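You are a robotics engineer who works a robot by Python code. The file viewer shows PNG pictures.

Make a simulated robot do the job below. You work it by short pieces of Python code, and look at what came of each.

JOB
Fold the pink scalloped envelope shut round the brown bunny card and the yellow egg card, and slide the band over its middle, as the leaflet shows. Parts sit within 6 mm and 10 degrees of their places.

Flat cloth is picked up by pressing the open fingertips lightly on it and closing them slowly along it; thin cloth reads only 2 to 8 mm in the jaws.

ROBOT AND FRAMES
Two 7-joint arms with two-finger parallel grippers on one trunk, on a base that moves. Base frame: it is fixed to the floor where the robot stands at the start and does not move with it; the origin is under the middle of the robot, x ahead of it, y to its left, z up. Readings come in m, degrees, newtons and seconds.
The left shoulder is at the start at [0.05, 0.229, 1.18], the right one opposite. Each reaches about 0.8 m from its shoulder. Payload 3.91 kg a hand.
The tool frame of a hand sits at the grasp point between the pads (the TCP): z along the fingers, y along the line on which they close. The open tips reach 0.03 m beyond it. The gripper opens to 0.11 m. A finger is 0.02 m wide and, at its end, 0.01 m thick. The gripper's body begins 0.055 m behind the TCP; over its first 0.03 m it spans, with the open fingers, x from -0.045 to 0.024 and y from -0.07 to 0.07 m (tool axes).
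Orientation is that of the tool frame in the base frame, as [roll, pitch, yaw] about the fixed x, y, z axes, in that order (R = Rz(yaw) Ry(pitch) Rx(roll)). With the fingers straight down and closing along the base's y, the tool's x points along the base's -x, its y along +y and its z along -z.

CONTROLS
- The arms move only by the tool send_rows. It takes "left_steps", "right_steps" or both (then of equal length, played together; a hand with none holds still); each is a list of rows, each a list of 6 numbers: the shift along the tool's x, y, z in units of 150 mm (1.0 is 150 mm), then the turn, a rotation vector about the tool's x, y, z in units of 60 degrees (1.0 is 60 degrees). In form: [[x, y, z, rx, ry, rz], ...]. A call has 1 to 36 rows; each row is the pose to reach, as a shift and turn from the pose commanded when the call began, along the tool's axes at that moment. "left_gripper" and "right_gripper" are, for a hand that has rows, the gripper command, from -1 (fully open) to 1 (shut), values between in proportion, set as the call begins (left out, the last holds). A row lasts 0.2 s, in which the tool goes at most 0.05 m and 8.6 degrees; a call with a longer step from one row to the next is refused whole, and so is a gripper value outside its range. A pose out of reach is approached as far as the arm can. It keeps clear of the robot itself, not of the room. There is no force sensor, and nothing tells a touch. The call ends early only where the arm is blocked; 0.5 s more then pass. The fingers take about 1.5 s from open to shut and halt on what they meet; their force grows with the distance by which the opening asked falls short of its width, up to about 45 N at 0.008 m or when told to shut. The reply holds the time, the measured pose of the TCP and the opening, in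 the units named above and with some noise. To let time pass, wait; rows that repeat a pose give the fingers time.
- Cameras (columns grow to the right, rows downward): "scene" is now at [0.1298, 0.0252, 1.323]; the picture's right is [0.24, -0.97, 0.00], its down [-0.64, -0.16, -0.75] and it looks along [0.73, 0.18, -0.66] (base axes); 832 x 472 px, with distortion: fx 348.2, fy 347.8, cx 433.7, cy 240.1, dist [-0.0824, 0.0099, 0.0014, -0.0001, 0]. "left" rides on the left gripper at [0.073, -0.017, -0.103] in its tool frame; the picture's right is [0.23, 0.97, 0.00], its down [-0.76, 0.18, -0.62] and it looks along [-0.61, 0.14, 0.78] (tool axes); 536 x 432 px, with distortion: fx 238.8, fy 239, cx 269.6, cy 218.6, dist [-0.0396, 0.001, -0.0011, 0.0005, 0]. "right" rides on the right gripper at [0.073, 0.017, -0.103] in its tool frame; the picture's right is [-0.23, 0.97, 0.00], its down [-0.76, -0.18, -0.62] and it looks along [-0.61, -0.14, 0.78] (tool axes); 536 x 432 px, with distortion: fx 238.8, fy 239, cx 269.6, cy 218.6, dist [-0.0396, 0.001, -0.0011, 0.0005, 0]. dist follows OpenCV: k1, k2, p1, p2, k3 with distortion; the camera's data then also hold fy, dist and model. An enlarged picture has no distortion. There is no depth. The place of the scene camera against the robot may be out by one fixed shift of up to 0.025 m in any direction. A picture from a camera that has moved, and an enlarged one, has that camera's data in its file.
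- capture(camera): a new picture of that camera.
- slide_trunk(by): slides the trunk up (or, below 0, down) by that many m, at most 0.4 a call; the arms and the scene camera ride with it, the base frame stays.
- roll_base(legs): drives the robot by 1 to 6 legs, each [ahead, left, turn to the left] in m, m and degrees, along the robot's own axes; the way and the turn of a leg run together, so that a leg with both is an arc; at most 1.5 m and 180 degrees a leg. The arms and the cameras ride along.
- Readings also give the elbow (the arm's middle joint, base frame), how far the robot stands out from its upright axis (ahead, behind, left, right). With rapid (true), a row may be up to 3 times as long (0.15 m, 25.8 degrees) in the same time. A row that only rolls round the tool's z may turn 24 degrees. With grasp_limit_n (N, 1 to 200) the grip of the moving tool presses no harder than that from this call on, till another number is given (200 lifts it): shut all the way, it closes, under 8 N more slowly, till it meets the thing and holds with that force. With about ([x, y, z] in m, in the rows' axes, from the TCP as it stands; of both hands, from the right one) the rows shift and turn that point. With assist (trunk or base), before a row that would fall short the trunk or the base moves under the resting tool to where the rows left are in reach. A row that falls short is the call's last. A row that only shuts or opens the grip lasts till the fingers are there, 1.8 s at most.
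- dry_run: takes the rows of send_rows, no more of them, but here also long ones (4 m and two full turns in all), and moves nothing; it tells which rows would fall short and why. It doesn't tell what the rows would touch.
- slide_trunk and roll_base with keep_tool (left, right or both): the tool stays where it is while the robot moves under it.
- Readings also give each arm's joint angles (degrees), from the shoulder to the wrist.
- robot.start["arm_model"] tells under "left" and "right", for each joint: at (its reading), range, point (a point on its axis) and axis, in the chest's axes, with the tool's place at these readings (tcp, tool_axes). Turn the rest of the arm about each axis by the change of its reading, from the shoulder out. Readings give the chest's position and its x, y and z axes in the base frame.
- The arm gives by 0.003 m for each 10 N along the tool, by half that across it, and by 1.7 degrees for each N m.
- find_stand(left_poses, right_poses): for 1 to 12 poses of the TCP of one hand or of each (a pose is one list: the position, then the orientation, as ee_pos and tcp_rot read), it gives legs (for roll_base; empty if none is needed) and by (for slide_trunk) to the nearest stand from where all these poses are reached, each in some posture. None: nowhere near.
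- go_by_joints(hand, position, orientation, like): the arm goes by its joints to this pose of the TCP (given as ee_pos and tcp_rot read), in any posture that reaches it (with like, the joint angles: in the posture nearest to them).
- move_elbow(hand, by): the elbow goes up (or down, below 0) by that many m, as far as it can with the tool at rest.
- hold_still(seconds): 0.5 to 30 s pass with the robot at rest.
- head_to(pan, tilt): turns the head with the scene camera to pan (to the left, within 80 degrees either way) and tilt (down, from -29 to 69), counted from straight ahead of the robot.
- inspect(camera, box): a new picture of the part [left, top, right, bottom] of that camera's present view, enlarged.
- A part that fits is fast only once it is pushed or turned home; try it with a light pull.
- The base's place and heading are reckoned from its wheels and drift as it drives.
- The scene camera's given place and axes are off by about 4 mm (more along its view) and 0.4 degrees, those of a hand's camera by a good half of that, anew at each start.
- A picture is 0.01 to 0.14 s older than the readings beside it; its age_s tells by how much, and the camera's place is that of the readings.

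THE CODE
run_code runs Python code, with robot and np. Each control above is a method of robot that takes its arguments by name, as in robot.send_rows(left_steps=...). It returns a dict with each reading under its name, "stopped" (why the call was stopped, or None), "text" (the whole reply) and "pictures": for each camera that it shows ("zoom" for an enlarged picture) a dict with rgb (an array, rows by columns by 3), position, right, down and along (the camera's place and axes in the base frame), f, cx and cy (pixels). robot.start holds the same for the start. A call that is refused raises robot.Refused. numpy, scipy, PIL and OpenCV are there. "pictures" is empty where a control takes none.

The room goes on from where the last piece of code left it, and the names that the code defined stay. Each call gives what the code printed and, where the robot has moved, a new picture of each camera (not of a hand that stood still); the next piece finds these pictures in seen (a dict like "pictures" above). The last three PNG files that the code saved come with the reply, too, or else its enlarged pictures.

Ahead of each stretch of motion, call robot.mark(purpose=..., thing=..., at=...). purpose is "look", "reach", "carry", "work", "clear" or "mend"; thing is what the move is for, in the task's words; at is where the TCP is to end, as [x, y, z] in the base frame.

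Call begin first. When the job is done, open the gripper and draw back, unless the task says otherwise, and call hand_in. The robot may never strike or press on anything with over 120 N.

Request:
begin()

```text
The code runs in /workdir/runs/start0.
t: 0.0
left_ee_pos: [0.312, 0.2761, 1.1647]
left_tcp_rot: [179.9, 0.1, -179.9]
left_grip_width: 0.1101
left_joint angles: [-13.3, 119.7, 39.3, 124.8, -53.1, 91.0, -131.0]
left_elbow: [0.1033, 0.4919, 1.335]
right_ee_pos: [0.3523, -0.0121, 1.0935]
right_tcp_rot: [-180.0, 0.0, 180.0]
right_grip_width: 0.11
right_joint angles: [97.7, 18.3, -78.3, 109.3, -78.3, 100.7, -87.1]
right_elbow: [0.3488, -0.3089, 1.2249]
trunk travel left (down, up): [-0.4, 0.103]
robot x, y, heading: [-0.0005, -0.0011, 0.1]
stands out: [0.411, 0.295, 0.565, 0.364]
chest position: [0.0003, -0.0005, 1.179]
chest axes: [[1.0, 0.0, 0.0], [0.0, 1.0, 0.0], [0.0, 0.0, 1.0]]
head pan, tilt: [14.0, 41.5]
at 0 s; pictures: scene, right, left
```

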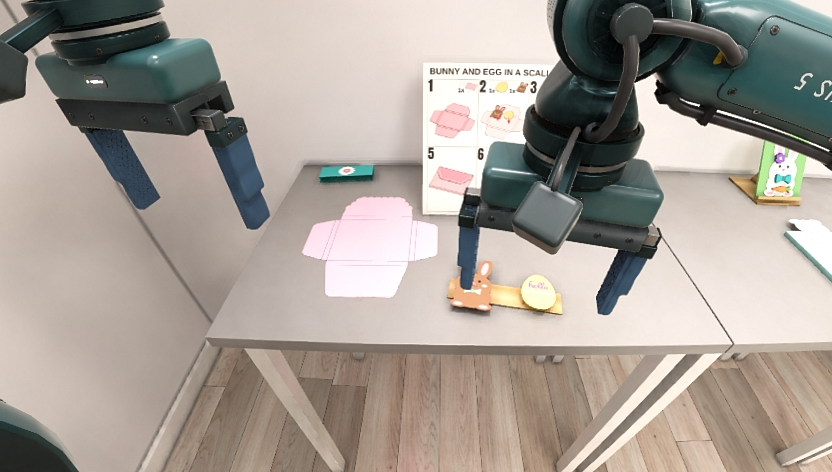

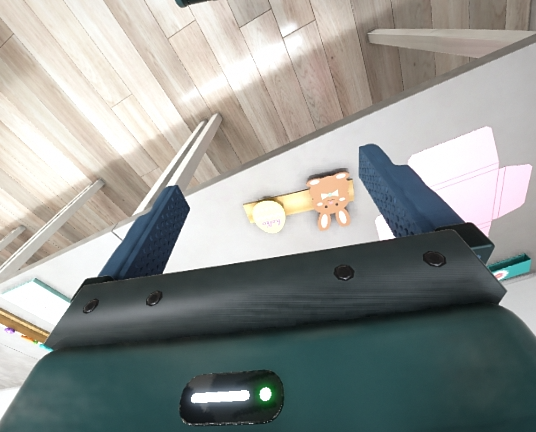

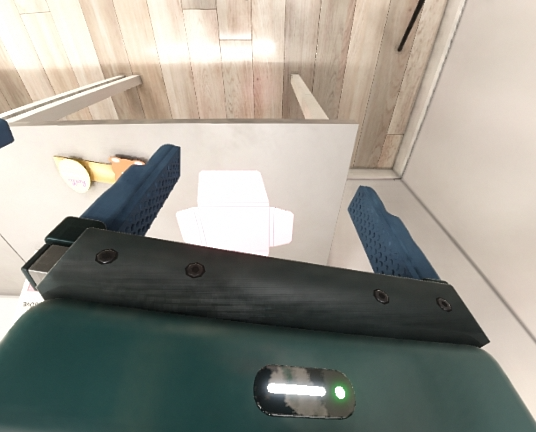

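```python
from PIL import Image
import json
print({k:(v if k!='pictures' else list(v.keys())) for k,v in robot.start.items() if k not in ('text',)})
for c,p in robot.start['pictures'].items():
    print(c,{k:v for k,v in p.items() if k!='rgb'})
r=robot.inspect(camera='scene',box=[410,55,570,225])
Image.fromarray(r['pictures']['zoom']['rgb']).save('z1.png')
print({k:v for k,v in r['pictures']['zoom'].items() if k!='rgb'}, r['pictures']['zoom']['rgb'].shape)
r=robot.inspect(camera='scene',box=[290,150,450,310])
Image.fromarray(r['pictures']['zoom']['rgb']).save('z2.png')
r=robot.inspect(camera='scene',box=[435,240,575,330])
Image.fromarray(r['pictures']['zoom']['rgb']).save('z3.png')
```

```text
{'stopped': None, 't': 0.0, 'left_ee_pos': [0.312, 0.2761, 1.1647], 'left_tcp_rot': [179.9, 0.1, -179.9], 'left_grip_width': 0.1101, 'left_joint angles': [-13.3, 119.7, 39.3, 124.8, -53.1, 91.0, -131.0], 'left_elbow': [0.1033, 0.4919, 1.335], 'right_ee_pos': [0.3523, -0.0121, 1.0935], 'right_tcp_rot': [-180.0, 0.0, 180.0], 'right_grip_width': 0.11, 'right_joint angles': [97.7, 18.3, -78.3, 109.3, -78.3, 100.7, -87.1], 'right_elbow': [0.3488, -0.3089, 1.2249], 'trunk travel left (down, up)': [-0.4, 0.103], 'robot x, y, heading': [-0.0005, -0.0011, 0.1], 'stands out': [0.411, 0.295, 0.565, 0.364], 'chest position': [0.0003, -0.0005, 1.179], 'chest axes': [[1.0, 0.0, 0.0], [0.0, 1.0, 0.0], [0.0, 0.0, 1.0]], 'head pan, tilt': [14.0, 41.5], 'pictures': ['scene', 'right', 'left'], 'arm_model': {'left': {'at': [-13.27, 119.74, 39.32, 124.85, -53.07, 91.01, -131.01], 'range': [[-66.0, 170.0], [-23.0, 147.0], [-147.0, 147.0], [2.0, 144.0], [-164.0, 164.0], [-115.0, 115.0], [-172.0, 172.0]], 'point': [[0.05, 0.1646, 0.0], [0.05, 0.229, 0.0], [0.0606, 0.3098, 0.0449], [0.1029, 0.4919, 0.1568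], [0.1778, 0.4301, 0.1706], [0.3118, 0.2763, 0.1742], [0.3118, 0.2763, 0.1192]], 'axis': [[0.0, -1.0, 0.0], [0.9733, 0.0, -0.2296], [-0.1139, -0.8683, -0.4828], [0.4625, 0.3837, -0.7992], [-0.6565, 0.7541, -0.0179], [0.7542, 0.6566, 0.0], [-0.0002, 0.0002, 1.0]], 'slides': [False, False, False, False, False, False, False], 'tcp': [0.3118, 0.2763, -0.0158], 'tool_axes': [[-1.0, -0.0005, -0.0002], [-0.0005, 1.0, -0.0002], [0.0002, -0.0002, -1.0]]}, 'right': {'at': [97.73, 18.26, -78.35, 109.25, -78.25, 100.67, -87.12], 'range': [[-66.0, 170.0], [-23.0, 147.0], [-147.0, 147.0], [2.0, 144.0], [-164.0, 164.0], [-115.0, 115.0], [-172.0, 172.0]], 'point': [[0.05, -0.1646, 0.0], [0.05, -0.229, 0.0], [0.1375, -0.2581, 0.0119], [0.3472, -0.3075, 0.0444], [0.3622, -0.2131, 0.0663], [0.3522, -0.0129, 0.1042], [0.3522, -0.0129, 0.0492]], 'axis': [[0.0, -1.0, 0.0], [0.1345, 0.0, -0.9909], [0.941, -0.3134, 0.1277], [-0.1944, -0.1918, 0.962], [-0.0488, 0.9814, 0.1858], [-0.9988, -0.0496, -0.0001], [0.0001, 0.0007, -1.0]], 'slides': [False, False, False, False, False, False, False], 'tcp': [0.3522, -0.0128, -0.0858], 'tool_axes': [[-1.0, 0.0007, -0.0001], [0.0007, 1.0, 0.0007], [0.0001, 0.0007, -1.0]]}}}
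scene {'position': array([0.1298, 0.0252, 1.323 ]), 'right': array([ 0.2426, -0.9701,  0.    ]), 'down': array([-0.6425, -0.1607, -0.7492]), 'along': array([ 0.7268,  0.1818, -0.6623]), 'f': 348.2, 'cx': 433.7, 'cy': 240.1, 'fy': 347.8, 'dist': array([-0.0824,  0.0099,  0.0014, -0.0001,  0.    ]), 'model': 'radial', 'age_s': 0.112}
right {'position': array([0.279 , 0.004 , 1.1966]), 'right': array([ 0.2281,  0.9737, -0.0011]), 'down': array([ 0.7615, -0.1776,  0.6234]), 'along': array([ 0.6067, -0.143 , -0.782 ]), 'f': 238.8, 'cx': 269.6, 'cy': 218.6, 'fy': 239.0, 'dist': array([-0.0396,  0.001 , -0.0011,  0.0005,  0.    ]), 'model': 'radial', 'age_s': 0.124}
left {'position': array([0.239 , 0.2591, 1.2673]), 'right': array([-0.2285,  0.9735, -0.0012]), 'down': array([0.7605, 0.1792, 0.6241]), 'along': array([ 0.6079,  0.1417, -0.7813]), 'f': 238.8, 'cx': 269.6, 'cy': 218.6, 'fy': 239.0, 'dist': array([-0.0396,  0.001 , -0.0011,  0.0005,  0.    ]), 'model': 'radial', 'age_s': 0.12}
{'position': array([0.1298, 0.0252, 1.323 ]), 'right': array([ 0.2426, -0.9701,  0.    ]), 'down': array([-0.6425, -0.1607, -0.7492]), 'along': array([ 0.7268,  0.1818, -0.6623]), 'f': 927.8, 'cx': 259.5, 'cy': 513.9, 'age_s': 0.112} (474, 832, 3)
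at 0 s; pictures: z1.png, z2.png, z3.png
```

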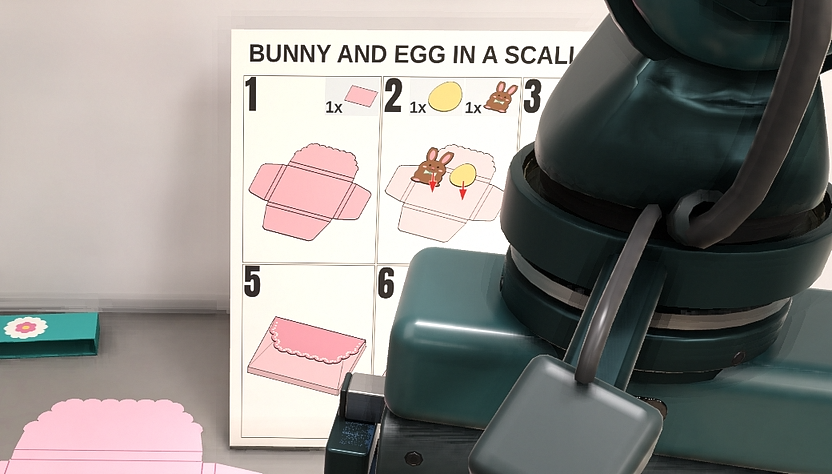

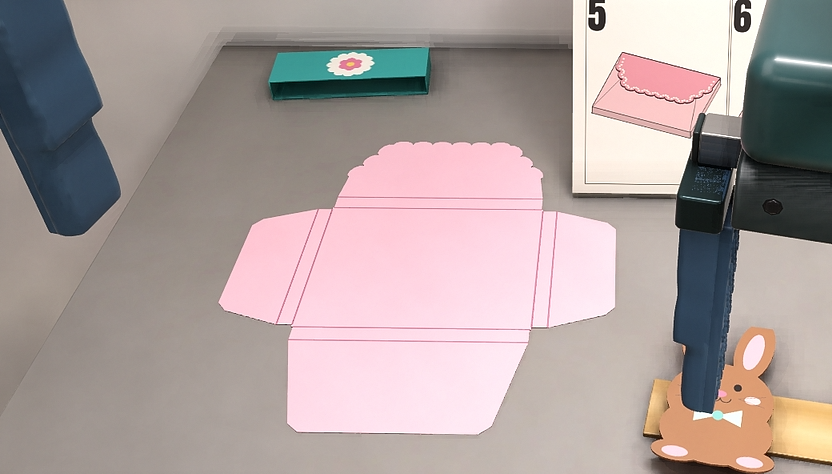

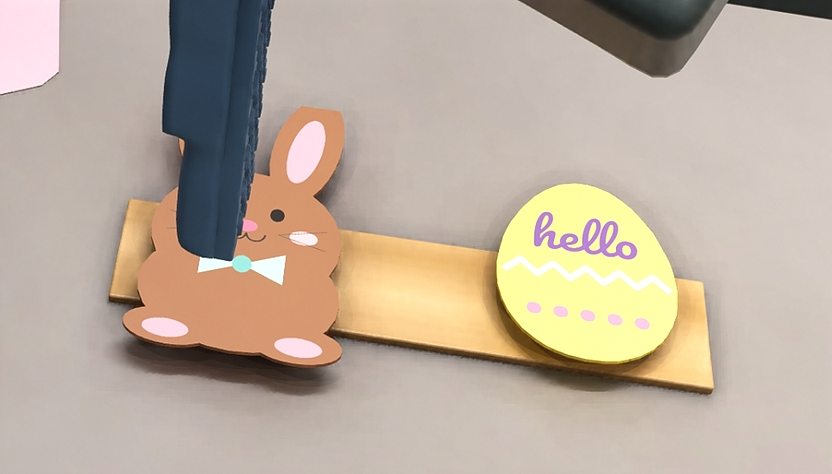

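```python
import cv2
from scipy.spatial.transform import Rotation as Rot
np.set_printoptions(precision=4,suppress=True,linewidth=150)
def ray(p,u,v):
    K=np.array([[p['f'],0,p['cx']],[0,p.get('fy',p['f']),p['cy']],[0,0,1.]])
    if 'dist' in p and p['dist'] is not None:
        x,y=cv2.undistortPointsIter(np.array([[[u,v]]],float),K,np.array(p['dist'],float),None,None,(3,100,1e-9))[0,0]
    else:
        x=(u-p['cx'])/p['f']; y=(v-p['cy'])/p['f']
    d=np.array(p['right'])*x+np.array(p['down'])*y+np.array(p['along'])
    return np.array(p['position'],float), d/np.linalg.norm(d)
def onz(p,u,v,z):
    o,d=ray(p,u,v); return o+d*(z-o[2])/d[2]
def proj(p,X):
    X=np.atleast_2d(np.array(X,float))-p['position']
    c=np.stack([X@p['right'],X@p['down'],X@p['along']],1)
    x=c[:,0]/c[:,2]; y=c[:,1]/c[:,2]
    if 'dist' in p and p['dist'] is not None:
        k1,k2,p1,p2,k3=p['dist']; r2=x*x+y*y; s=1+k1*r2+k2*r2*r2+k3*r2**3
        x,y=x*s+2*p1*x*y+p2*(r2+2*x*x), y*s+p1*(r2+2*y*y)+2*p2*x*y
    return np.stack([p['f']*x+p['cx'],p.get('fy',p['f'])*y+p['cy']],1)
def tri(obs):
    A=np.zeros((3,3));b=np.zeros(3);rs=[]
    for p,u,v in obs:
        o,d=ray(p,u,v);M=np.eye(3)-np.outer(d,d);A+=M;b+=M@o;rs.append((o,M))
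    X=np.linalg.solve(A,b)
    return X,[float(np.linalg.norm(M@(X-o))) for o,M in rs]
Z={}
def zoom(cam,box,name):
    r=robot.inspect(camera=cam,box=[int(b) for b in box]); p=r['pictures']['zoom']; Z[name]=p
    Image.fromarray(p['rgb']).save(name+'.png'); return p
zoom('scene',[295,185,445,305],'s_env')
zoom('left',[165,160,305,265],'l_env')
zoom('right',[365,110,536,290],'r_env')
for k,p in Z.items(): print(k,p['rgb'].shape,p['f'])
```

```text
s_env (474, 832, 3) 1350.6
l_env (434, 536, 3) 906.4
r_env (434, 536, 3) 542.4
at 0 s; pictures: s_env.png, l_env.png, r_env.png
```

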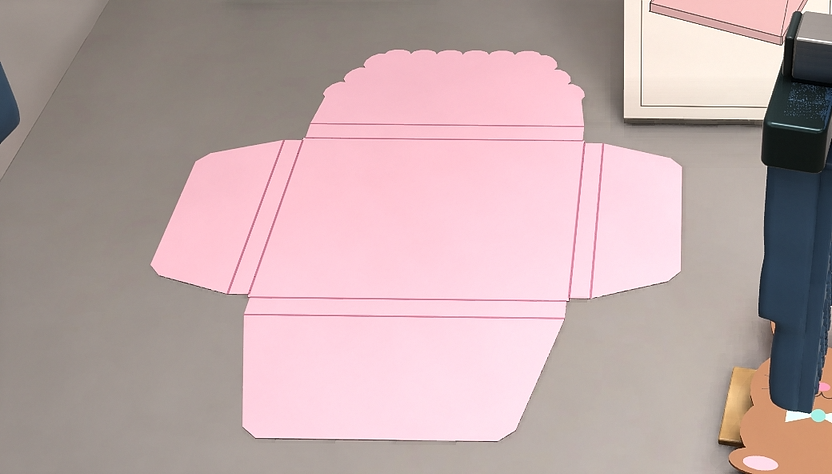

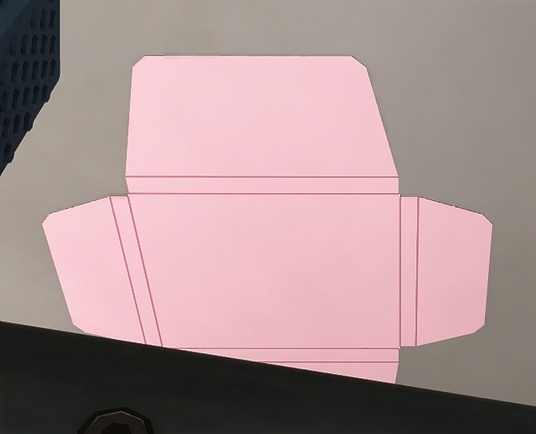

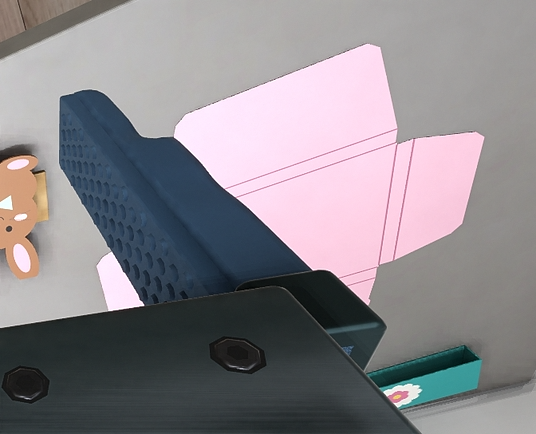

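```python
S,L,R=Z['s_env'],Z['l_env'],Z['r_env']
for name,obs in dict(NL=[(S,249,297),(L,400,194),(R,397,142)],NR=[(S,568,300),(L,128,194)],FL=[(S,303,139),(L,400,347),(R,378,265)],FR=[(S,583,141),(L,162,347)],
   nflapL=[(S,255,438.5),(L,352,56),(R,366,43)],lflap=[(S,151,265),(L,492,224),(R,484,137)]).items():
    print(name,tri(obs))
    if len(obs)==3: print('   LR',tri(obs[1:]),' SL',tri(obs[:2]))
```

```text
NL (array([0.5244, 0.3258, 0.8625]), [0.006661617170424875, 0.0019702833830386366, 0.00488083114529766])
   LR (array([0.5265, 0.3254, 0.8561]), [0.00045784869327469195, 0.0004578486932746591])  SL (array([0.512 , 0.3212, 0.8806]), [0.0018343742364629553, 0.0018343742364630013])
NR (array([0.5523, 0.18  , 0.8726]), [0.0027255368315018172, 0.0027255368315019122])
FL (array([0.6425, 0.3536, 0.8613]), [0.008123534576304227, 0.00269724976104855, 0.005591832167164246])
   LR (array([0.6456, 0.3533, 0.8542]), [0.0005471968627643, 0.0005471968627643471])  SL (array([0.6228, 0.3467, 0.8825]), [0.003132090429709453, 0.0031320904297095714])
FR (array([0.6636, 0.206 , 0.876 ]), [0.0037307213846693127, 0.003730721384669279])
nflapL (array([0.4479, 0.2837, 0.8618]), [0.006113334956630807, 0.0014622858068791217, 0.004808391473134155])
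   LR (array([0.4495, 0.2828, 0.8557]), [0.0005768217644246691, 0.0005768217644245734])  SL (array([0.4395, 0.2813, 0.878 ]), [0.0007426828911934494, 0.0007426828911932528])
lflap (array([0.5333, 0.3818, 0.8623]), [0.0073948983203762034, 0.002564276307820769, 0.005067519836973915])
   LR (array([0.5356, 0.3816, 0.8558]), [0.00012528591075179415, 0.00012528591075162734])  SL (array([0.5164, 0.3726, 0.8854]), [0.001661794578663904, 0.0016617945786639241])
at 0 s; pictures: none, as the robot has not moved
```

```python
pts=[((249,297),(400,194),(397,142)),((303,139),(400,347),(378,265)),((255,438.5),(352,56),(366,43)),((151,265),(492,224),(484,137))]
A=np.zeros((3,3));b=np.zeros(3)
for s,l,r_ in pts:
    X,_=tri([(L,*l),(R,*r_)]); o,d=ray(S,*s); M=np.eye(3)-np.outer(d,d); A+=M; b+=M@(X-o)
print(np.linalg.solve(A,b), np.linalg.eigvalsh(A))
zoom('scene',[310,155,385,190],'s_band')
zoom('scene',[295,215,375,300],'s_e1')
zoom('right',[235,160,365,245],'r_cards')
```

```text
[ 0.005  -0.0021 -0.0162] [0.0279 3.9771 3.9949]
at 0 s; pictures: s_band.png, s_e1.png, r_cards.png
```

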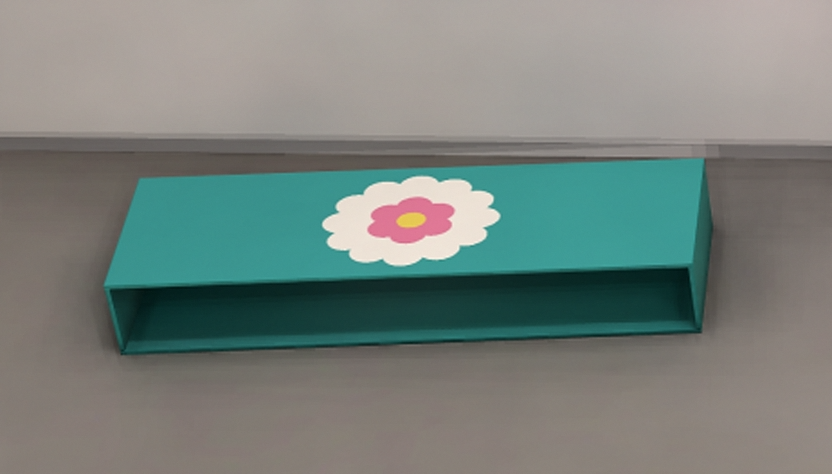

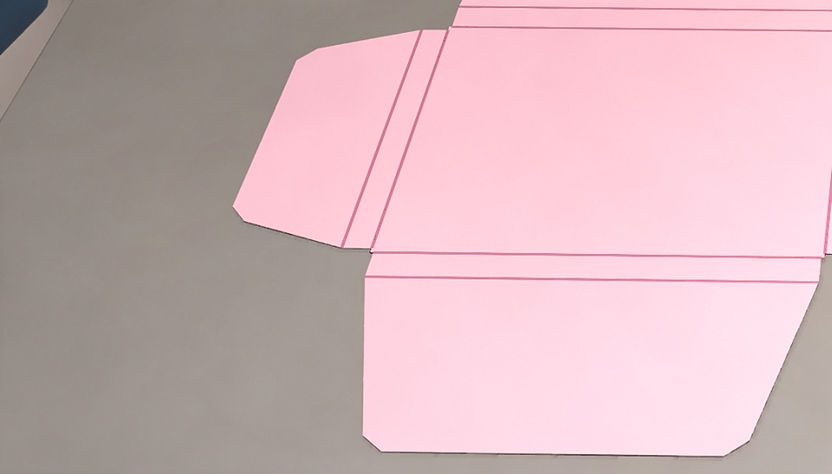

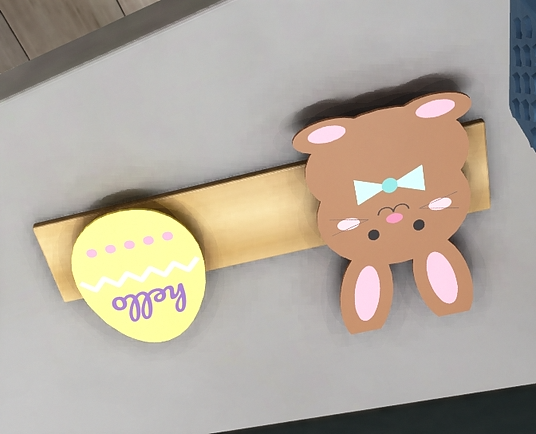

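```python
SH=np.array([0.005,-0.0021,-0.0162])
def fix(p):
    q=dict(p); q['position']=np.array(p['position'])+SH; return q
zt=0.8555
Sf=fix(S)
names=dict(NL=(249,297),NR=(568,300),FL=(303,139),FR=(583,141),nw_L=(244.5,315),nw_R=(564,318.5),nf_L1=(243,427),nf_L2=(255,438.5),nf_R2=(499,441),nf_R1=(515,431),
 lw_N=(228,293),lw_F=(283,140),lf_N1=(160,275),lf_N2=(151,265),lf_F2=(196,161),lf_F1=(210,153),
 rw_N=(591,298),rw_F=(603.5,143),rf_N1=(670,281),rf_N2=(680.5,271),rf_F2=(681.5,165),rf_F1=(671,157),fw_L=(310,123.5),fw_R=(583.5,126),ff_L=(398,49.5),ff_R=(533,51))
E={k:onz(Sf,*v,zt) for k,v in names.items()}
c=(E['NL']+E['NR']+E['FL']+E['FR'])/4
ey=(E['NL']-E['NR']+E['FL']-E['FR']); ey/=np.linalg.norm(ey); ex=np.array([ey[1],-ey[0],0])
print(c,np.degrees(np.arctan2(ex[1],ex[0])))
for k,v in E.items(): print(k,v,np.round([(v-c)@ex*1000,(v-c)@ey*1000],1))
s0=fix(robot.start['pictures']['scene'])
print('table',[onz(s0,*p,0.855) for p in [(207,338),(731,346),(304,165),(660,170)]])
print('leaflet',[onz(s0,*p,0.855) for p in [(422,215),(460,215)]])
B=fix(Z['s_band'])
print('band bottom',[onz(B,*p,0.855) for p in [(121,353),(701,332),(712,228)]])
for h in (0.87,0.873,0.876): print('band top',h,[onz(B,*p,h) for p in [(105,286),(693,264),(704,158),(140,178)]])
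```

```text
[0.6033 0.2657 0.8555] 13.330251101924839
NL [0.5271 0.3252 0.8555] [-60.4  75.4]
NR [0.5618 0.1782 0.8555] [-60.5 -75.6]
FL [0.6446 0.3534 0.8555] [60.4 75.8]
FR [0.6796 0.2062 0.8555] [ 60.5 -75.5]
nw_L [0.5157 0.3216 0.8555] [-72.3  74.6]
nw_R [0.5497 0.1764 0.8555] [-72.7 -74.6]
nf_L1 [0.4543 0.2907 0.8555] [-139.2   58.7]
nf_L2 [0.4498 0.2828 0.8555] [-145.4   52. ]
nf_R2 [0.4737 0.1816 0.8555] [-145.5  -52. ]
nf_R1 [0.4805 0.1767 0.8555] [-140.   -58.3]
lw_N [0.5271 0.3361 0.8555] [-57.9  86. ]
lw_F [0.6412 0.3635 0.8555] [59.4 86.4]
lf_N1 [0.5304 0.3738 0.8555] [-46.  121.9]
lf_N2 [0.5357 0.3816 0.8555] [-39.1 128.3]
lf_F2 [0.6135 0.4001 0.8555] [ 40.9 128.4]
lf_F1 [0.6214 0.3962 0.8555] [ 47.8 122.8]
rw_N [0.5657 0.168  0.8555] [-59.1 -86.4]
rw_F [0.6806 0.195  0.8555] [ 58.9 -86.7]
rf_N1 [0.586  0.1346 0.8555] [ -47.1 -123.6]
rf_N2 [0.5939 0.1313 0.8555] [ -40.1 -128.6]
rf_F2 [0.6726 0.1498 0.8555] [  40.8 -128.7]
rf_F1 [0.6778 0.1568 0.8555] [  47.4 -123.1]
fw_L [0.6582 0.3557 0.8555] [74.1 74.9]
fw_R [0.6924 0.2097 0.8555] [ 73.8 -75. ]
ff_L [0.7364 0.3365 0.8555] [145.8  38.2]
ff_R [0.7541 0.2591 0.8555] [145.3 -41.2]
table [array([0.3265, 0.4297, 0.855 ]), array([ 0.5038, -0.3557,  0.855 ]), array([0.8394, 0.5535, 0.855 ]), array([ 1.0539, -0.3717,  0.855 ])]
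leaflet [array([0.7031, 0.191 , 0.855 ]), array([0.7229, 0.1123, 0.855 ])]
band bottom [array([0.7678, 0.4661, 0.855 ]), array([0.8073, 0.3441, 0.855 ]), array([0.8506, 0.3584, 0.855 ])]
band top 0.87 [array([0.7709, 0.4681, 0.87  ]), array([0.8112, 0.3456, 0.87  ]), array([0.8561, 0.3607, 0.87  ]), array([0.816 , 0.4832, 0.87  ])]
band top 0.873 [array([0.7665, 0.465 , 0.873 ]), array([0.8065, 0.3434, 0.873 ]), array([0.8511, 0.3584, 0.873 ]), array([0.8113, 0.48  , 0.873 ])]
band top 0.876 [array([0.7622, 0.4619, 0.876 ]), array([0.8019, 0.3412, 0.876 ]), array([0.8462, 0.3561, 0.876 ]), array([0.8066, 0.4769, 0.876 ])]
at 0 s; pictures: none, as the robot has not moved
```

```python
l0=robot.start['pictures']['left']; r0=robot.start['pictures']['right']
def toE(X): 
    X=np.array(X)-c; return np.array([X@ex,X@ey,X[2]+c[2]])
print('leg foot L',onz(l0,296,75,0),toE(onz(l0,296,75,0)),toE(onz(s0,340,470,0)))
print('leg foot R',toE(onz(l0,135,77,0)),toE(onz(r0,368,36,0)))
print('wall',[toE(onz(l0,*p,0)) for p in [(392,168),(450,2)]],[toE(onz(s0,*p,0)) for p in [(215,360),(162,470)]])
print('table corner', toE(onz(l0,358,124,0.855)),toE(onz(l0,20,125,0.855)))
RC=Z['r_cards']; 
z3=fix(zoom('scene',[435,240,575,330],'s_cards'))
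for n,a,b in [('slat NL',(109,297),(484,121)),('slat NR',(713,387),(33,224)),('slat FR',(703,281),(63,302)),('slat FL',(129,200),(490,209)),('bow',(241,264),(390,185)),('eye',(277,215),(373,235)),('eggdot',(588,315),(129,245))]:
    X,e=tri([(z3,*a),(RC,*b)]); print(n,X,e,toE(X))
```

```text
leg foot L [0.3693 0.4136 0.    ] [-0.1935  0.1978  0.    ] [-0.1901  0.1871  0.    ]
leg foot R [-0.1943 -0.5573  0.    ] [-0.191   0.1719  0.    ]
wall [array([0.2784, 0.7922, 0.    ]), array([-0.469 ,  0.8104,  0.    ])] [array([0.1945, 0.8005, 0.    ]), array([-0.2277,  0.8025,  0.    ])]
table corner [-0.231   0.2263  0.855 ] [-0.2368 -0.3624  0.855 ]
slat NL [0.4904 0.0897 0.863 ] [0.00040510796394453756, 0.0004051079639443788] [-0.1505 -0.1452  0.863 ]
slat NR [ 0.4808 -0.0867  0.8876] [5.1506985266614976e-05, 5.150698526641903e-05] [-0.2004 -0.3147  0.8876]
slat FR [ 0.521  -0.0857  0.887 ] [0.000733737087487648, 0.0007337370874876839] [-0.1611 -0.323   0.887 ]
slat FL [0.5378 0.0932 0.8564] [0.0003963650014062935, 0.00039636500140622375] [-0.1035 -0.1528  0.8564]
bow [0.5029 0.0507 0.8755] [0.0005684312102105207, 0.0005684312102104999] [-0.1472 -0.1861  0.8755]
eye [0.5267 0.0426 0.8742] [0.0008632499051051194, 0.0008632499051052039] [-0.1259 -0.1994  0.8742]
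eggdot [ 0.4996 -0.0526  0.8866] [0.0006744735012758932, 0.0006744735012758974] [-0.1743 -0.2859  0.8866]
at 0 s; pictures: s_cards.png
```

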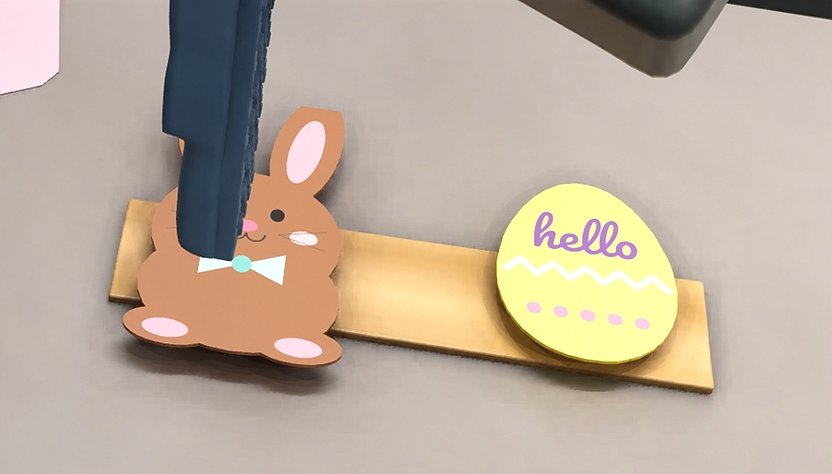

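```python
from scipy.spatial.transform import Slerp
last={}
CMD={}
def rd(r):
    for k,v in r.items():
        if k not in('pictures','text'): last[k]=v
    return r
rd(robot.start)
def meas(h): return np.array(last[h+'_ee_pos'],float),Rot.from_euler('xyz',last[h+'_tcp_rot'],degrees=True)
def sync(h=None):
    for k in ([h] if h else ['left','right']): CMD[k]=meas(k)
sync()
DOWN=Rot.from_euler('xyz',[180,0,180],degrees=True)
def RZ(a): return Rot.from_euler('z',a,degrees=True)
def torows(h,poses):
    p0,R0=CMD[h]
    return [list(map(float,np.r_[R0.inv().apply(np.array(p)-p0)/0.15,np.degrees((R0.inv()*Rr).as_rotvec())/60])) for p,Rr in poses]
def interp(start,wps,v=0.04,w=7.5,n=None,ease=True):
    """rows through waypoints; v metres and w degrees per row at most"""
    P=[start]+[(np.array(p,float),Rr) for p,Rr in wps]
    cost=[max(np.linalg.norm(b[0]-a[0])/v,np.degrees((a[1].inv()*b[1]).magnitude())/w,1e-6) for a,b in zip(P,P[1:])]
    s=np.r_[0,np.cumsum(cost)]; T=s[-1]
    if n is None: n=int(np.ceil(T))+(1 if ease and T>1.5 else 0)
    n=max(n,1)
    wgt=np.ones(n)
    if ease and n>=3 and n>=T+1-1e-9: wgt[0]=0.55; wgt[-1]=0.45
    t=np.cumsum(wgt)/wgt.sum()*T; t[-1]=T
    sl=Slerp(s,Rot.concatenate([x[1] for x in P])); pp=np.array([x[0] for x in P])
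    return [(np.array([np.interp(tt,s,pp[:,i]) for i in range(3)]),sl(min(tt,T))) for tt in t]
def show(r=None):
    for h in('left','right'): print(h,last[h+'_ee_pos'],last[h+'_tcp_rot'],'w',last[h+'_grip_width'],'j',last[h+'_joint angles'],'err mm',np.round((meas(h)[0]-CMD[h][0])*1000,1))
    print('t',last['t'],'stopped',last['stopped'],'chest',last['chest position'])
def send(left=None,right=None,lg=None,rg=None,**kw):
    n=max(len(left or []),len(right or [])); a={}
    assert n<=36,n
    for h,ps,g in(('left',left,lg),('right',right,rg)):
        if ps or g is not None:
            ps=list(ps or [CMD[h]]); ps+=[ps[-1]]*(n-len(ps)); a[h+'_steps']=torows(h,ps); a['_'+h]=ps
            if g is not None: a[h+'_gripper']=float(g)
    r=rd(robot.send_rows(**{k:v for k,v in a.items() if k[0]!='_'},**kw))
    for h in('left','right'):
        if '_'+h in a:
            CMD[h]=a['_'+h][-1]
            if r['stopped']: sync(h)
    if r['stopped']: print('STOPPED',r['stopped'])
    return r
def go(h,wps,g=None,v=0.04,w=7.5,n=None,**kw):
    ps=interp(CMD[h],wps,v,w,n)
    return send(**{h:ps,('lg' if h=='left' else 'rg'):g},**kw)
def gw(width): return float(np.clip(1-2*width/0.11,-1,1))
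robot.mark(purpose='look',thing='leaflet',at=[0.36,-0.21,1.06])
r=go('right',[([0.36,-0.21,1.06],DOWN)])
show(); print(r['text'])
```

```text
left [0.312, 0.2761, 1.1647] [179.9, 0.1, -179.9] w 0.1101 j [-13.4, 119.6, 39.2, 125.0, -53.2, 90.8, -130.9] err mm [0. 0. 0.]
right [0.3578, -0.2122, 1.059] [179.9, 0.0, 180.0] w 0.11 j [93.3, 57.8, -79.6, 125.3, -80.8, 99.6, -111.5] err mm [-2.2 -2.2 -1. ]
t 1.9 stopped None chest [0.001, 0.0001, 1.1814]
t: 1.9
left_ee_pos: [0.312, 0.2761, 1.1647]
left_tcp_rot: [179.9, 0.1, -179.9]
left_grip_width: 0.1101
left_joint angles: [-13.4, 119.6, 39.2, 125.0, -53.2, 90.8, -130.9]
left_elbow: [0.102, 0.4899, 1.3382]
right_ee_pos: [0.3578, -0.2122, 1.059]
right_tcp_rot: [179.9, 0.0, 180.0]
right_grip_width: 0.11
right_joint angles: [93.3, 57.8, -79.6, 125.3, -80.8, 99.6, -111.5]
right_elbow: [0.2312, -0.479, 1.1975]
right joints allow a turn about the tool's z of: [280.0, -60.0]
trunk travel left (down, up): [-0.4, 0.103]
robot x, y, heading: [-0.0005, -0.0011, 0.1]
stands out: [0.403, 0.295, 0.565, 0.543]
chest position: [0.001, 0.0001, 1.1814]
chest axes: [[1.0, 0.0, 0.0], [0.0, 1.0, 0.0], [0.0, 0.0, 1.0]]
head pan, tilt: [14.0, 41.5]
at 2 s; pictures: scene, right
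```

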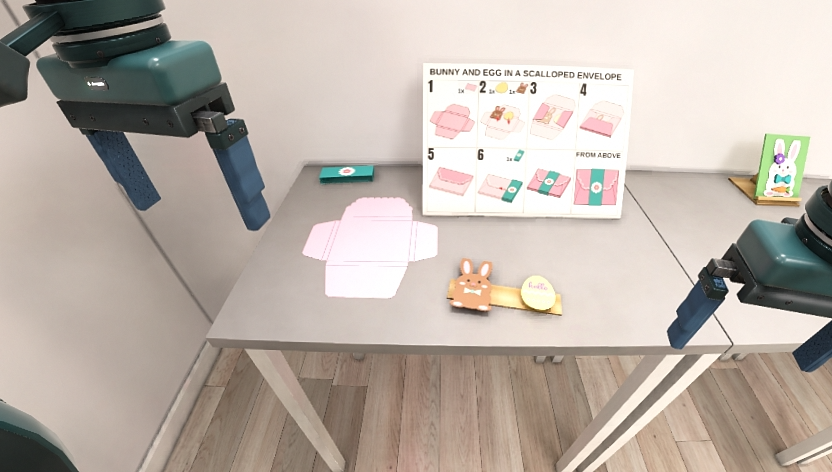

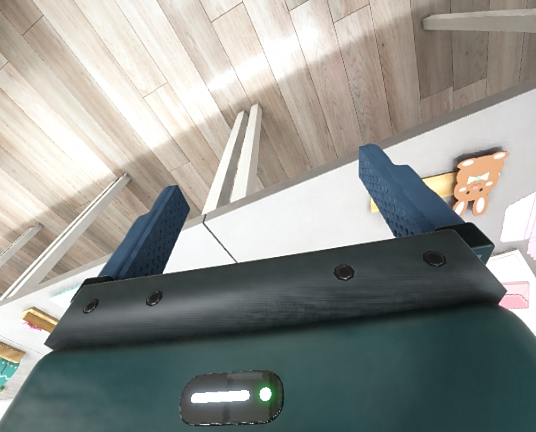

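```python
zoom('scene',[415,58,640,222],'lf_all')
zoom('scene',[476,78,578,146],'lf_23')
zoom('scene',[474,146,628,215],'lf_6')
```

```text
at 2 s; pictures: lf_all.png, lf_23.png, lf_6.png
```

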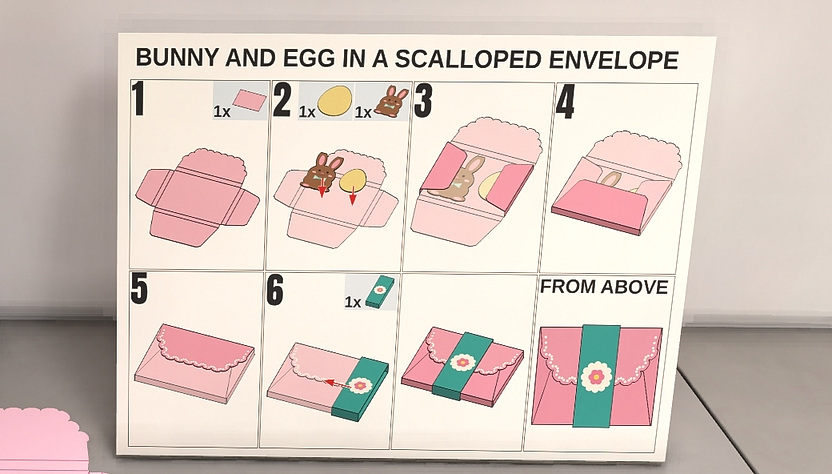

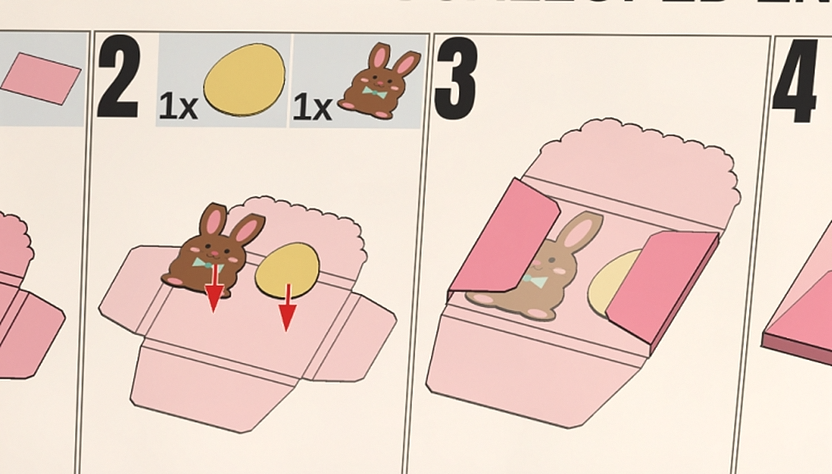

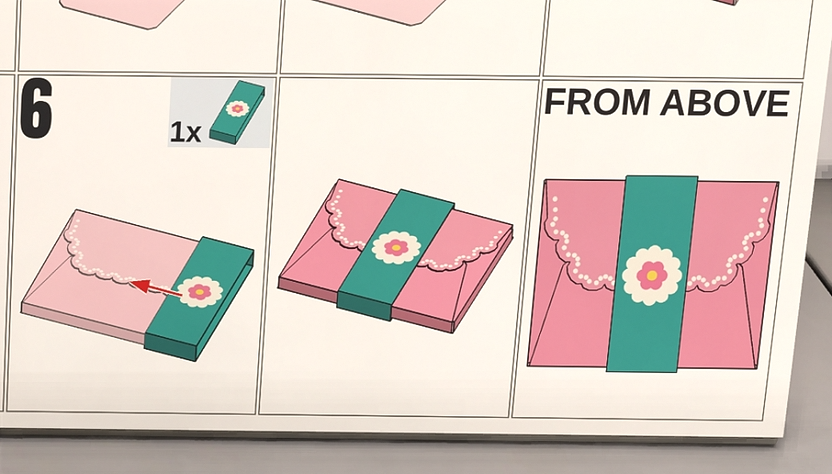

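```python
zoom('scene',[478,96,530,144],'lf_2')
zoom('scene',[526,90,578,144],'lf_3')
zoom('scene',[440,250,570,322],'s_cards')
print(Z['lf_2']['f'],Z['lf_3']['f'])
```

```text
3260.8 2855.3
at 2 s; pictures: lf_2.png, lf_3.png, s_cards.png
```

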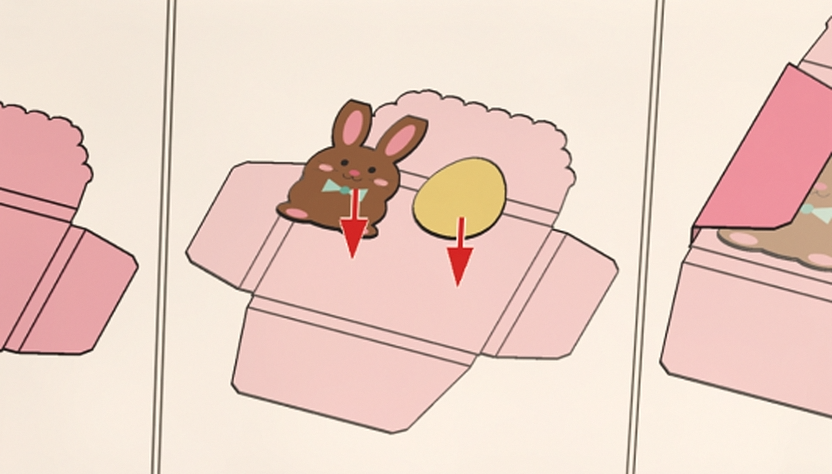

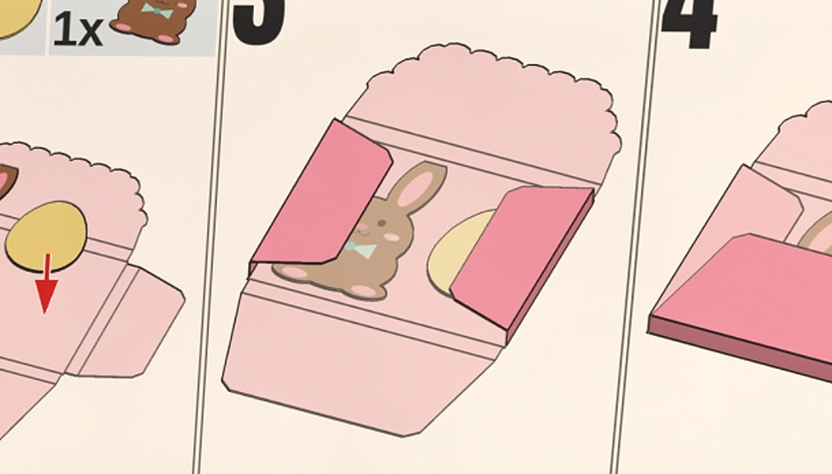

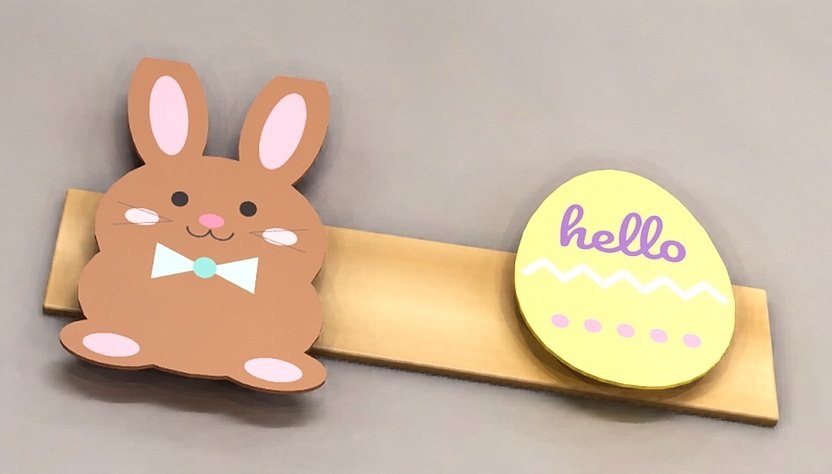

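```python
M=dict(NL=(-60.5,75.5),NR=(-60.5,-75.5),FR=(60.5,-75.5),FL=(60.5,75.5),nw_L=(-72.5,74.7),nw_R=(-72.5,-74.7),nf_L1=(-139.6,58.5),nf_L2=(-145.4,52),nf_R2=(-145.4,-52),nf_R1=(-139.6,-58.5),
 lf_N1=(-47,123),lf_N2=(-40.3,128.5),lf_F2=(40.3,128.5),lf_F1=(47,123),rf_N1=(-47,-123),rf_N2=(-40.3,-128.5),rf_F2=(40.3,-128.5),rf_F1=(47,-123),fw_L=(74,75),fw_R=(74,-75))
p2=dict(NL=(254,294),NR=(478,354),FR=(553,228),nf_L1=(232,384),nf_L2=(238,393),nf_R2=(392,433),nf_R1=(406,430),lf_N2=(187,253),lf_N1=(191,261),lf_F2=(234,168),lf_F1=(246,162),rf_N1=(557,359),rf_N2=(570,354),rf_F2=(618,270),rf_F1=(614,261))
p3=dict(NL=(249,279),NR=(504,347),FR=(594,200),nw_L=(243,292),nw_R=(495,360),nf_L1=(222,381),nf_L2=(229,391),nf_R2=(402,436),nf_R1=(419,433),fw_L=(346,116),fw_R=(600,185))
def hom(pp):
    H,_=cv2.findHomography(np.array(list(pp.values()),float),np.array([M[k] for k in pp],float)); 
    print('res',np.abs(cv2.perspectiveTransform(np.array([list(pp.values())],float),H)[0]-np.array([M[k] for k in pp])).max()); return H
H2,H3=hom(p2),hom(p3)
print('arrows',cv2.perspectiveTransform(np.array([[(352,258),(458,286),(356,189),(461,218)]],float),H2))
s=5; T=np.array([[0,-s,450],[-s,0,400],[0,0,1.]])
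def grid(im,s,cx,cy,step=10):
    im=im.copy(); ov=im.copy()
    for k in range(-400,401,step):
        col=(0,0,255) if k%50==0 else (90,90,90)
        cv2.line(ov,(int(cx-k*s),0),(int(cx-k*s),im.shape[0]),col,1); cv2.line(ov,(0,int(cy-k*s)),(im.shape[1],int(cy-k*s)),col,1)
    return cv2.addWeighted(ov,0.4,im,0.6,0)
Image.fromarray(grid(cv2.warpPerspective(Z['lf_3']['rgb'],T@H3,(900,800),flags=cv2.INTER_CUBIC),s,450,400)).save('a3.png')
Image.fromarray(grid(cv2.warpPerspective(Z['lf_2']['rgb'],np.array([[0,-s,450],[-s,0,600],[0,0,1.]])@H2,(900,800),flags=cv2.INTER_CUBIC),s,450,600)).save('a2.png')
def ortho(p,ctr,z,s=4,W=900,Hh=700,yaw=0,g=True):
    a=np.radians(yaw); fx=np.array([np.cos(a),np.sin(a),0]); fy=np.array([-np.sin(a),np.cos(a),0])
    u,v=np.meshgrid(np.arange(W),np.arange(Hh))
    X=np.array([ctr[0],ctr[1],z])+((Hh/2-v)/s/1000)[...,None]*fx+((W/2-u)/s/1000)[...,None]*fy
    uv=proj(p,X.reshape(-1,3)).reshape(Hh,W,2).astype(np.float32)
    im=cv2.remap(p['rgb'],uv[...,0],uv[...,1],cv2.INTER_CUBIC)
    return grid(im,s,W/2,Hh/2) if g else im
zoom('right',[425,140,520,225],'r_b2')
C=fix(Z['s_cards'])
for n,a,b in [('bow',(205,268),(390,185)),('eyeR',(249,209),(373,235)),('eyeL',(179,199),(418,225))]:
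    print(n,tri([(C,*a),(RC,*b)]))
```

```text
res 0.6884078439156411
res 1.0824909967415408
arrows [[[ -8.4965  30.54  ]
  [ -8.3024 -40.4612]
  [ 49.2339  51.112 ]
  [ 48.4876 -19.397 ]]]
bow (array([0.502 , 0.0504, 0.8767]), [0.0004309013193089312, 0.00043090131930901936])
eyeR (array([0.5261, 0.0424, 0.8749]), [0.0006402976815188075, 0.0006402976815187918])
eyeL (array([0.528 , 0.061 , 0.8715]), [0.0007660913472935869, 0.0007660913472936355])
at 2 s; pictures: a3.png, a2.png, r_b2.png
```

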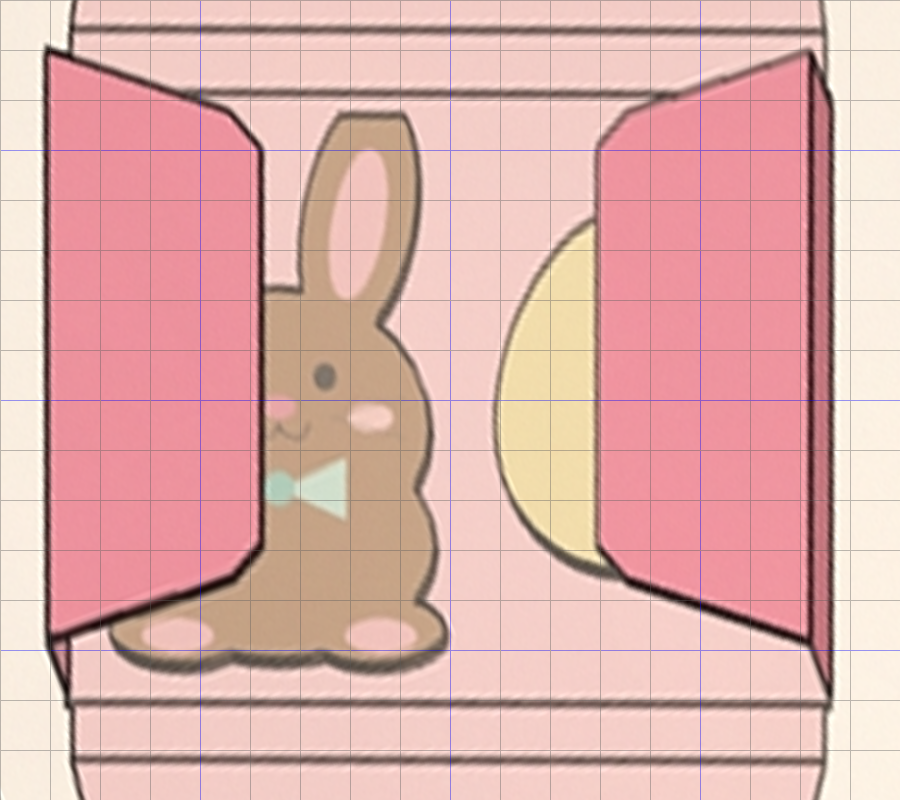

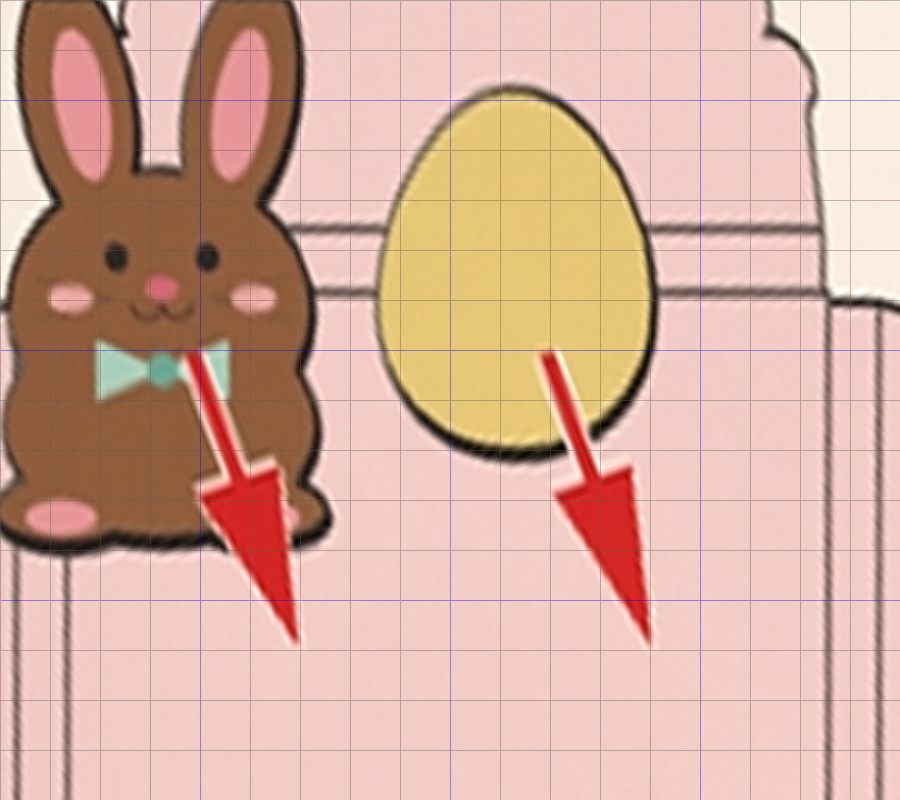

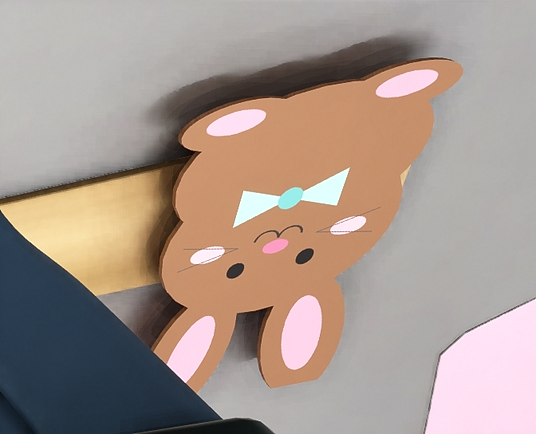

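```python
RB=Z['r_b2']
for n,a,b,d in [('bow',(205,268),(390,185),(291,198)),('eyeR',(249,209),(373,235),(235,271)),('eyeL',(179,199),(418,225),(304,256)),('footL',(111,344),(434,108),(407,83)),('footR',(273,370),(326,133),(236,123))]:
    print(n,tri([(RC,*b),(RB,*d)]),tri([(C,*a),(RB,*d)]))
zoom('left',[45,140,155,205],'l_cards')
Image.fromarray(ortho(C,(0.52,0.0),0.868,s=4,yaw=0)).save('a1.png')
Image.fromarray(ortho(RC,(0.52,0.0),0.868,s=4,yaw=0)).save('a2.png')
```

```text
bow (array([0.5002, 0.0496, 0.8794]), [0.00033700382691344315, 0.00033700382691322463]) (array([0.5013, 0.0507, 0.8782]), [0.00020166793344265883, 0.0002016679334426368])
eyeR (array([0.5223, 0.0412, 0.8798]), [0.0003242217978499017, 0.0003242217978498878]) (array([0.524 , 0.0428, 0.878 ]), [0.00015600279758250647, 0.00015600279758264284])
eyeL (array([0.5214, 0.059 , 0.8797]), [0.00026247455820478985, 0.0002624745582048528]) (array([0.5235, 0.0611, 0.8774]), [0.00012901005919626035, 0.0001290100591964077])
footL (array([0.4701, 0.0675, 0.88  ]), [0.0003177048411695509, 0.0003177048411694078]) (array([0.4715, 0.0692, 0.8783]), [5.3468469609814e-05, 5.346846960980952e-05])
footR (array([0.4722, 0.0283, 0.8795]), [0.0006131602314172459, 0.0006131602314173202]) (array([0.4736, 0.0295, 0.8781]), [0.00017454054303776508, 0.00017454054303774595])
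at 2 s; pictures: l_cards.png, a1.png, a2.png
```

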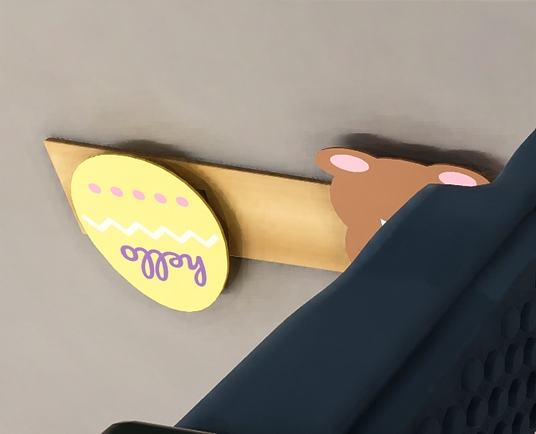

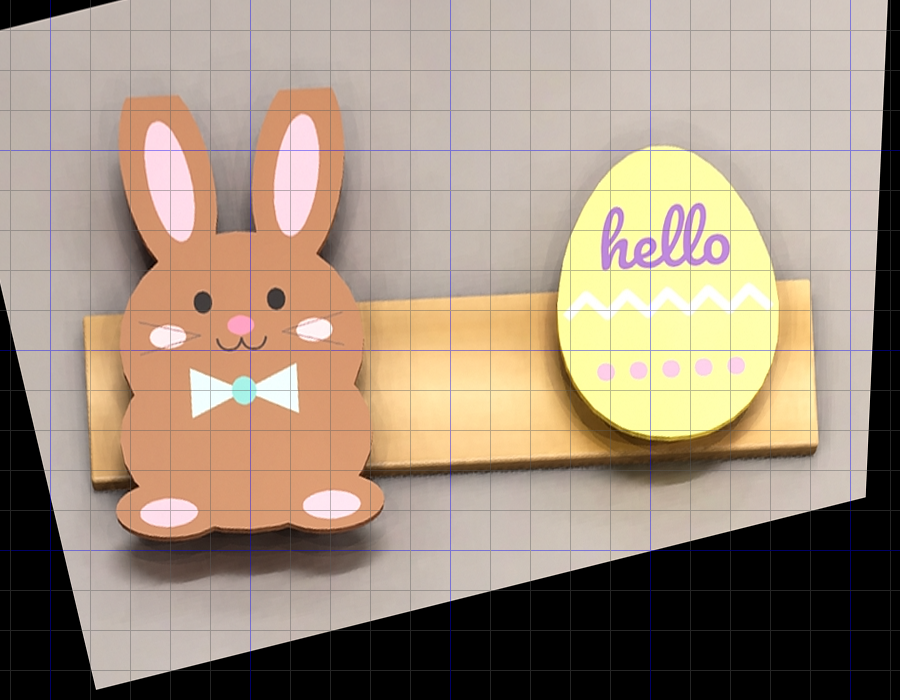

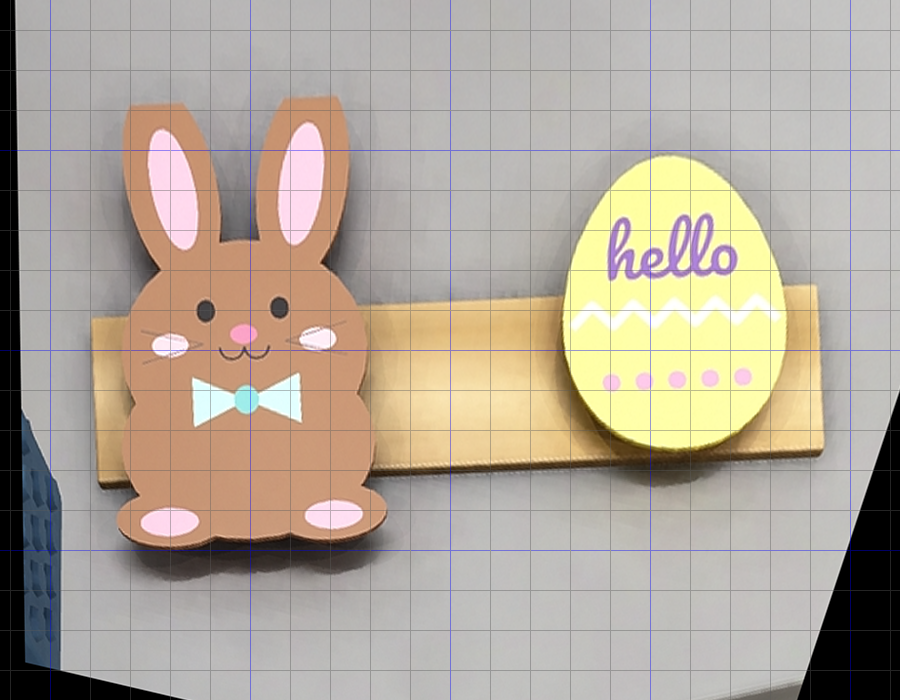

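```python
LC=Z['l_cards']
for n,a,b,d in [('dot3',(626,330),(129,245),(139,195)),('dot1',(560,321),(168,236),(182,202)),('dot5',(692,340),(92,253),(95,189))]:
    print(n,tri([(RC,*b),(LC,*d)]),tri([(C,*a),(LC,*d)]))
print('foot',tri([(RC,326,133),(LC,349,164),(RB,236,123)]))
print('slat',tri([(RC,33,224),(LC,45,141)]))
zoom('scene',[70,110,290,240],'f1')
zoom('scene',[650,255,832,380],'f2')
zoom('right',[345,135,445,235],'f3')
```

```text
dot3 (array([ 0.5138, -0.0567,  0.8689]), [0.001210247512551918, 0.0012102475125518027]) (array([ 0.5129, -0.0548,  0.8717]), [0.0003977754751305111, 0.00039777547513046753])
dot1 (array([ 0.5123, -0.0398,  0.87  ]), [0.0013007772414996344, 0.0013007772414996858]) (array([ 0.5119, -0.0387,  0.8718]), [0.0006042476662221541, 0.0006042476662222652])
dot5 (array([ 0.5144, -0.0728,  0.8692]), [0.0014849999237256512, 0.001484999923725679]) (array([ 0.5138, -0.0709,  0.8718]), [0.000565894269347484, 0.0005658942693475979])
foot (array([0.4758, 0.0305, 0.8754]), [0.0023783790777490784, 0.001921653584627885, 0.0010668956219443218])
slat (array([ 0.5042, -0.0964,  0.8561]), [0.00230212560338274, 0.002302125603382675])
at 2 s; pictures: f1.png, f2.png, f3.png
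```

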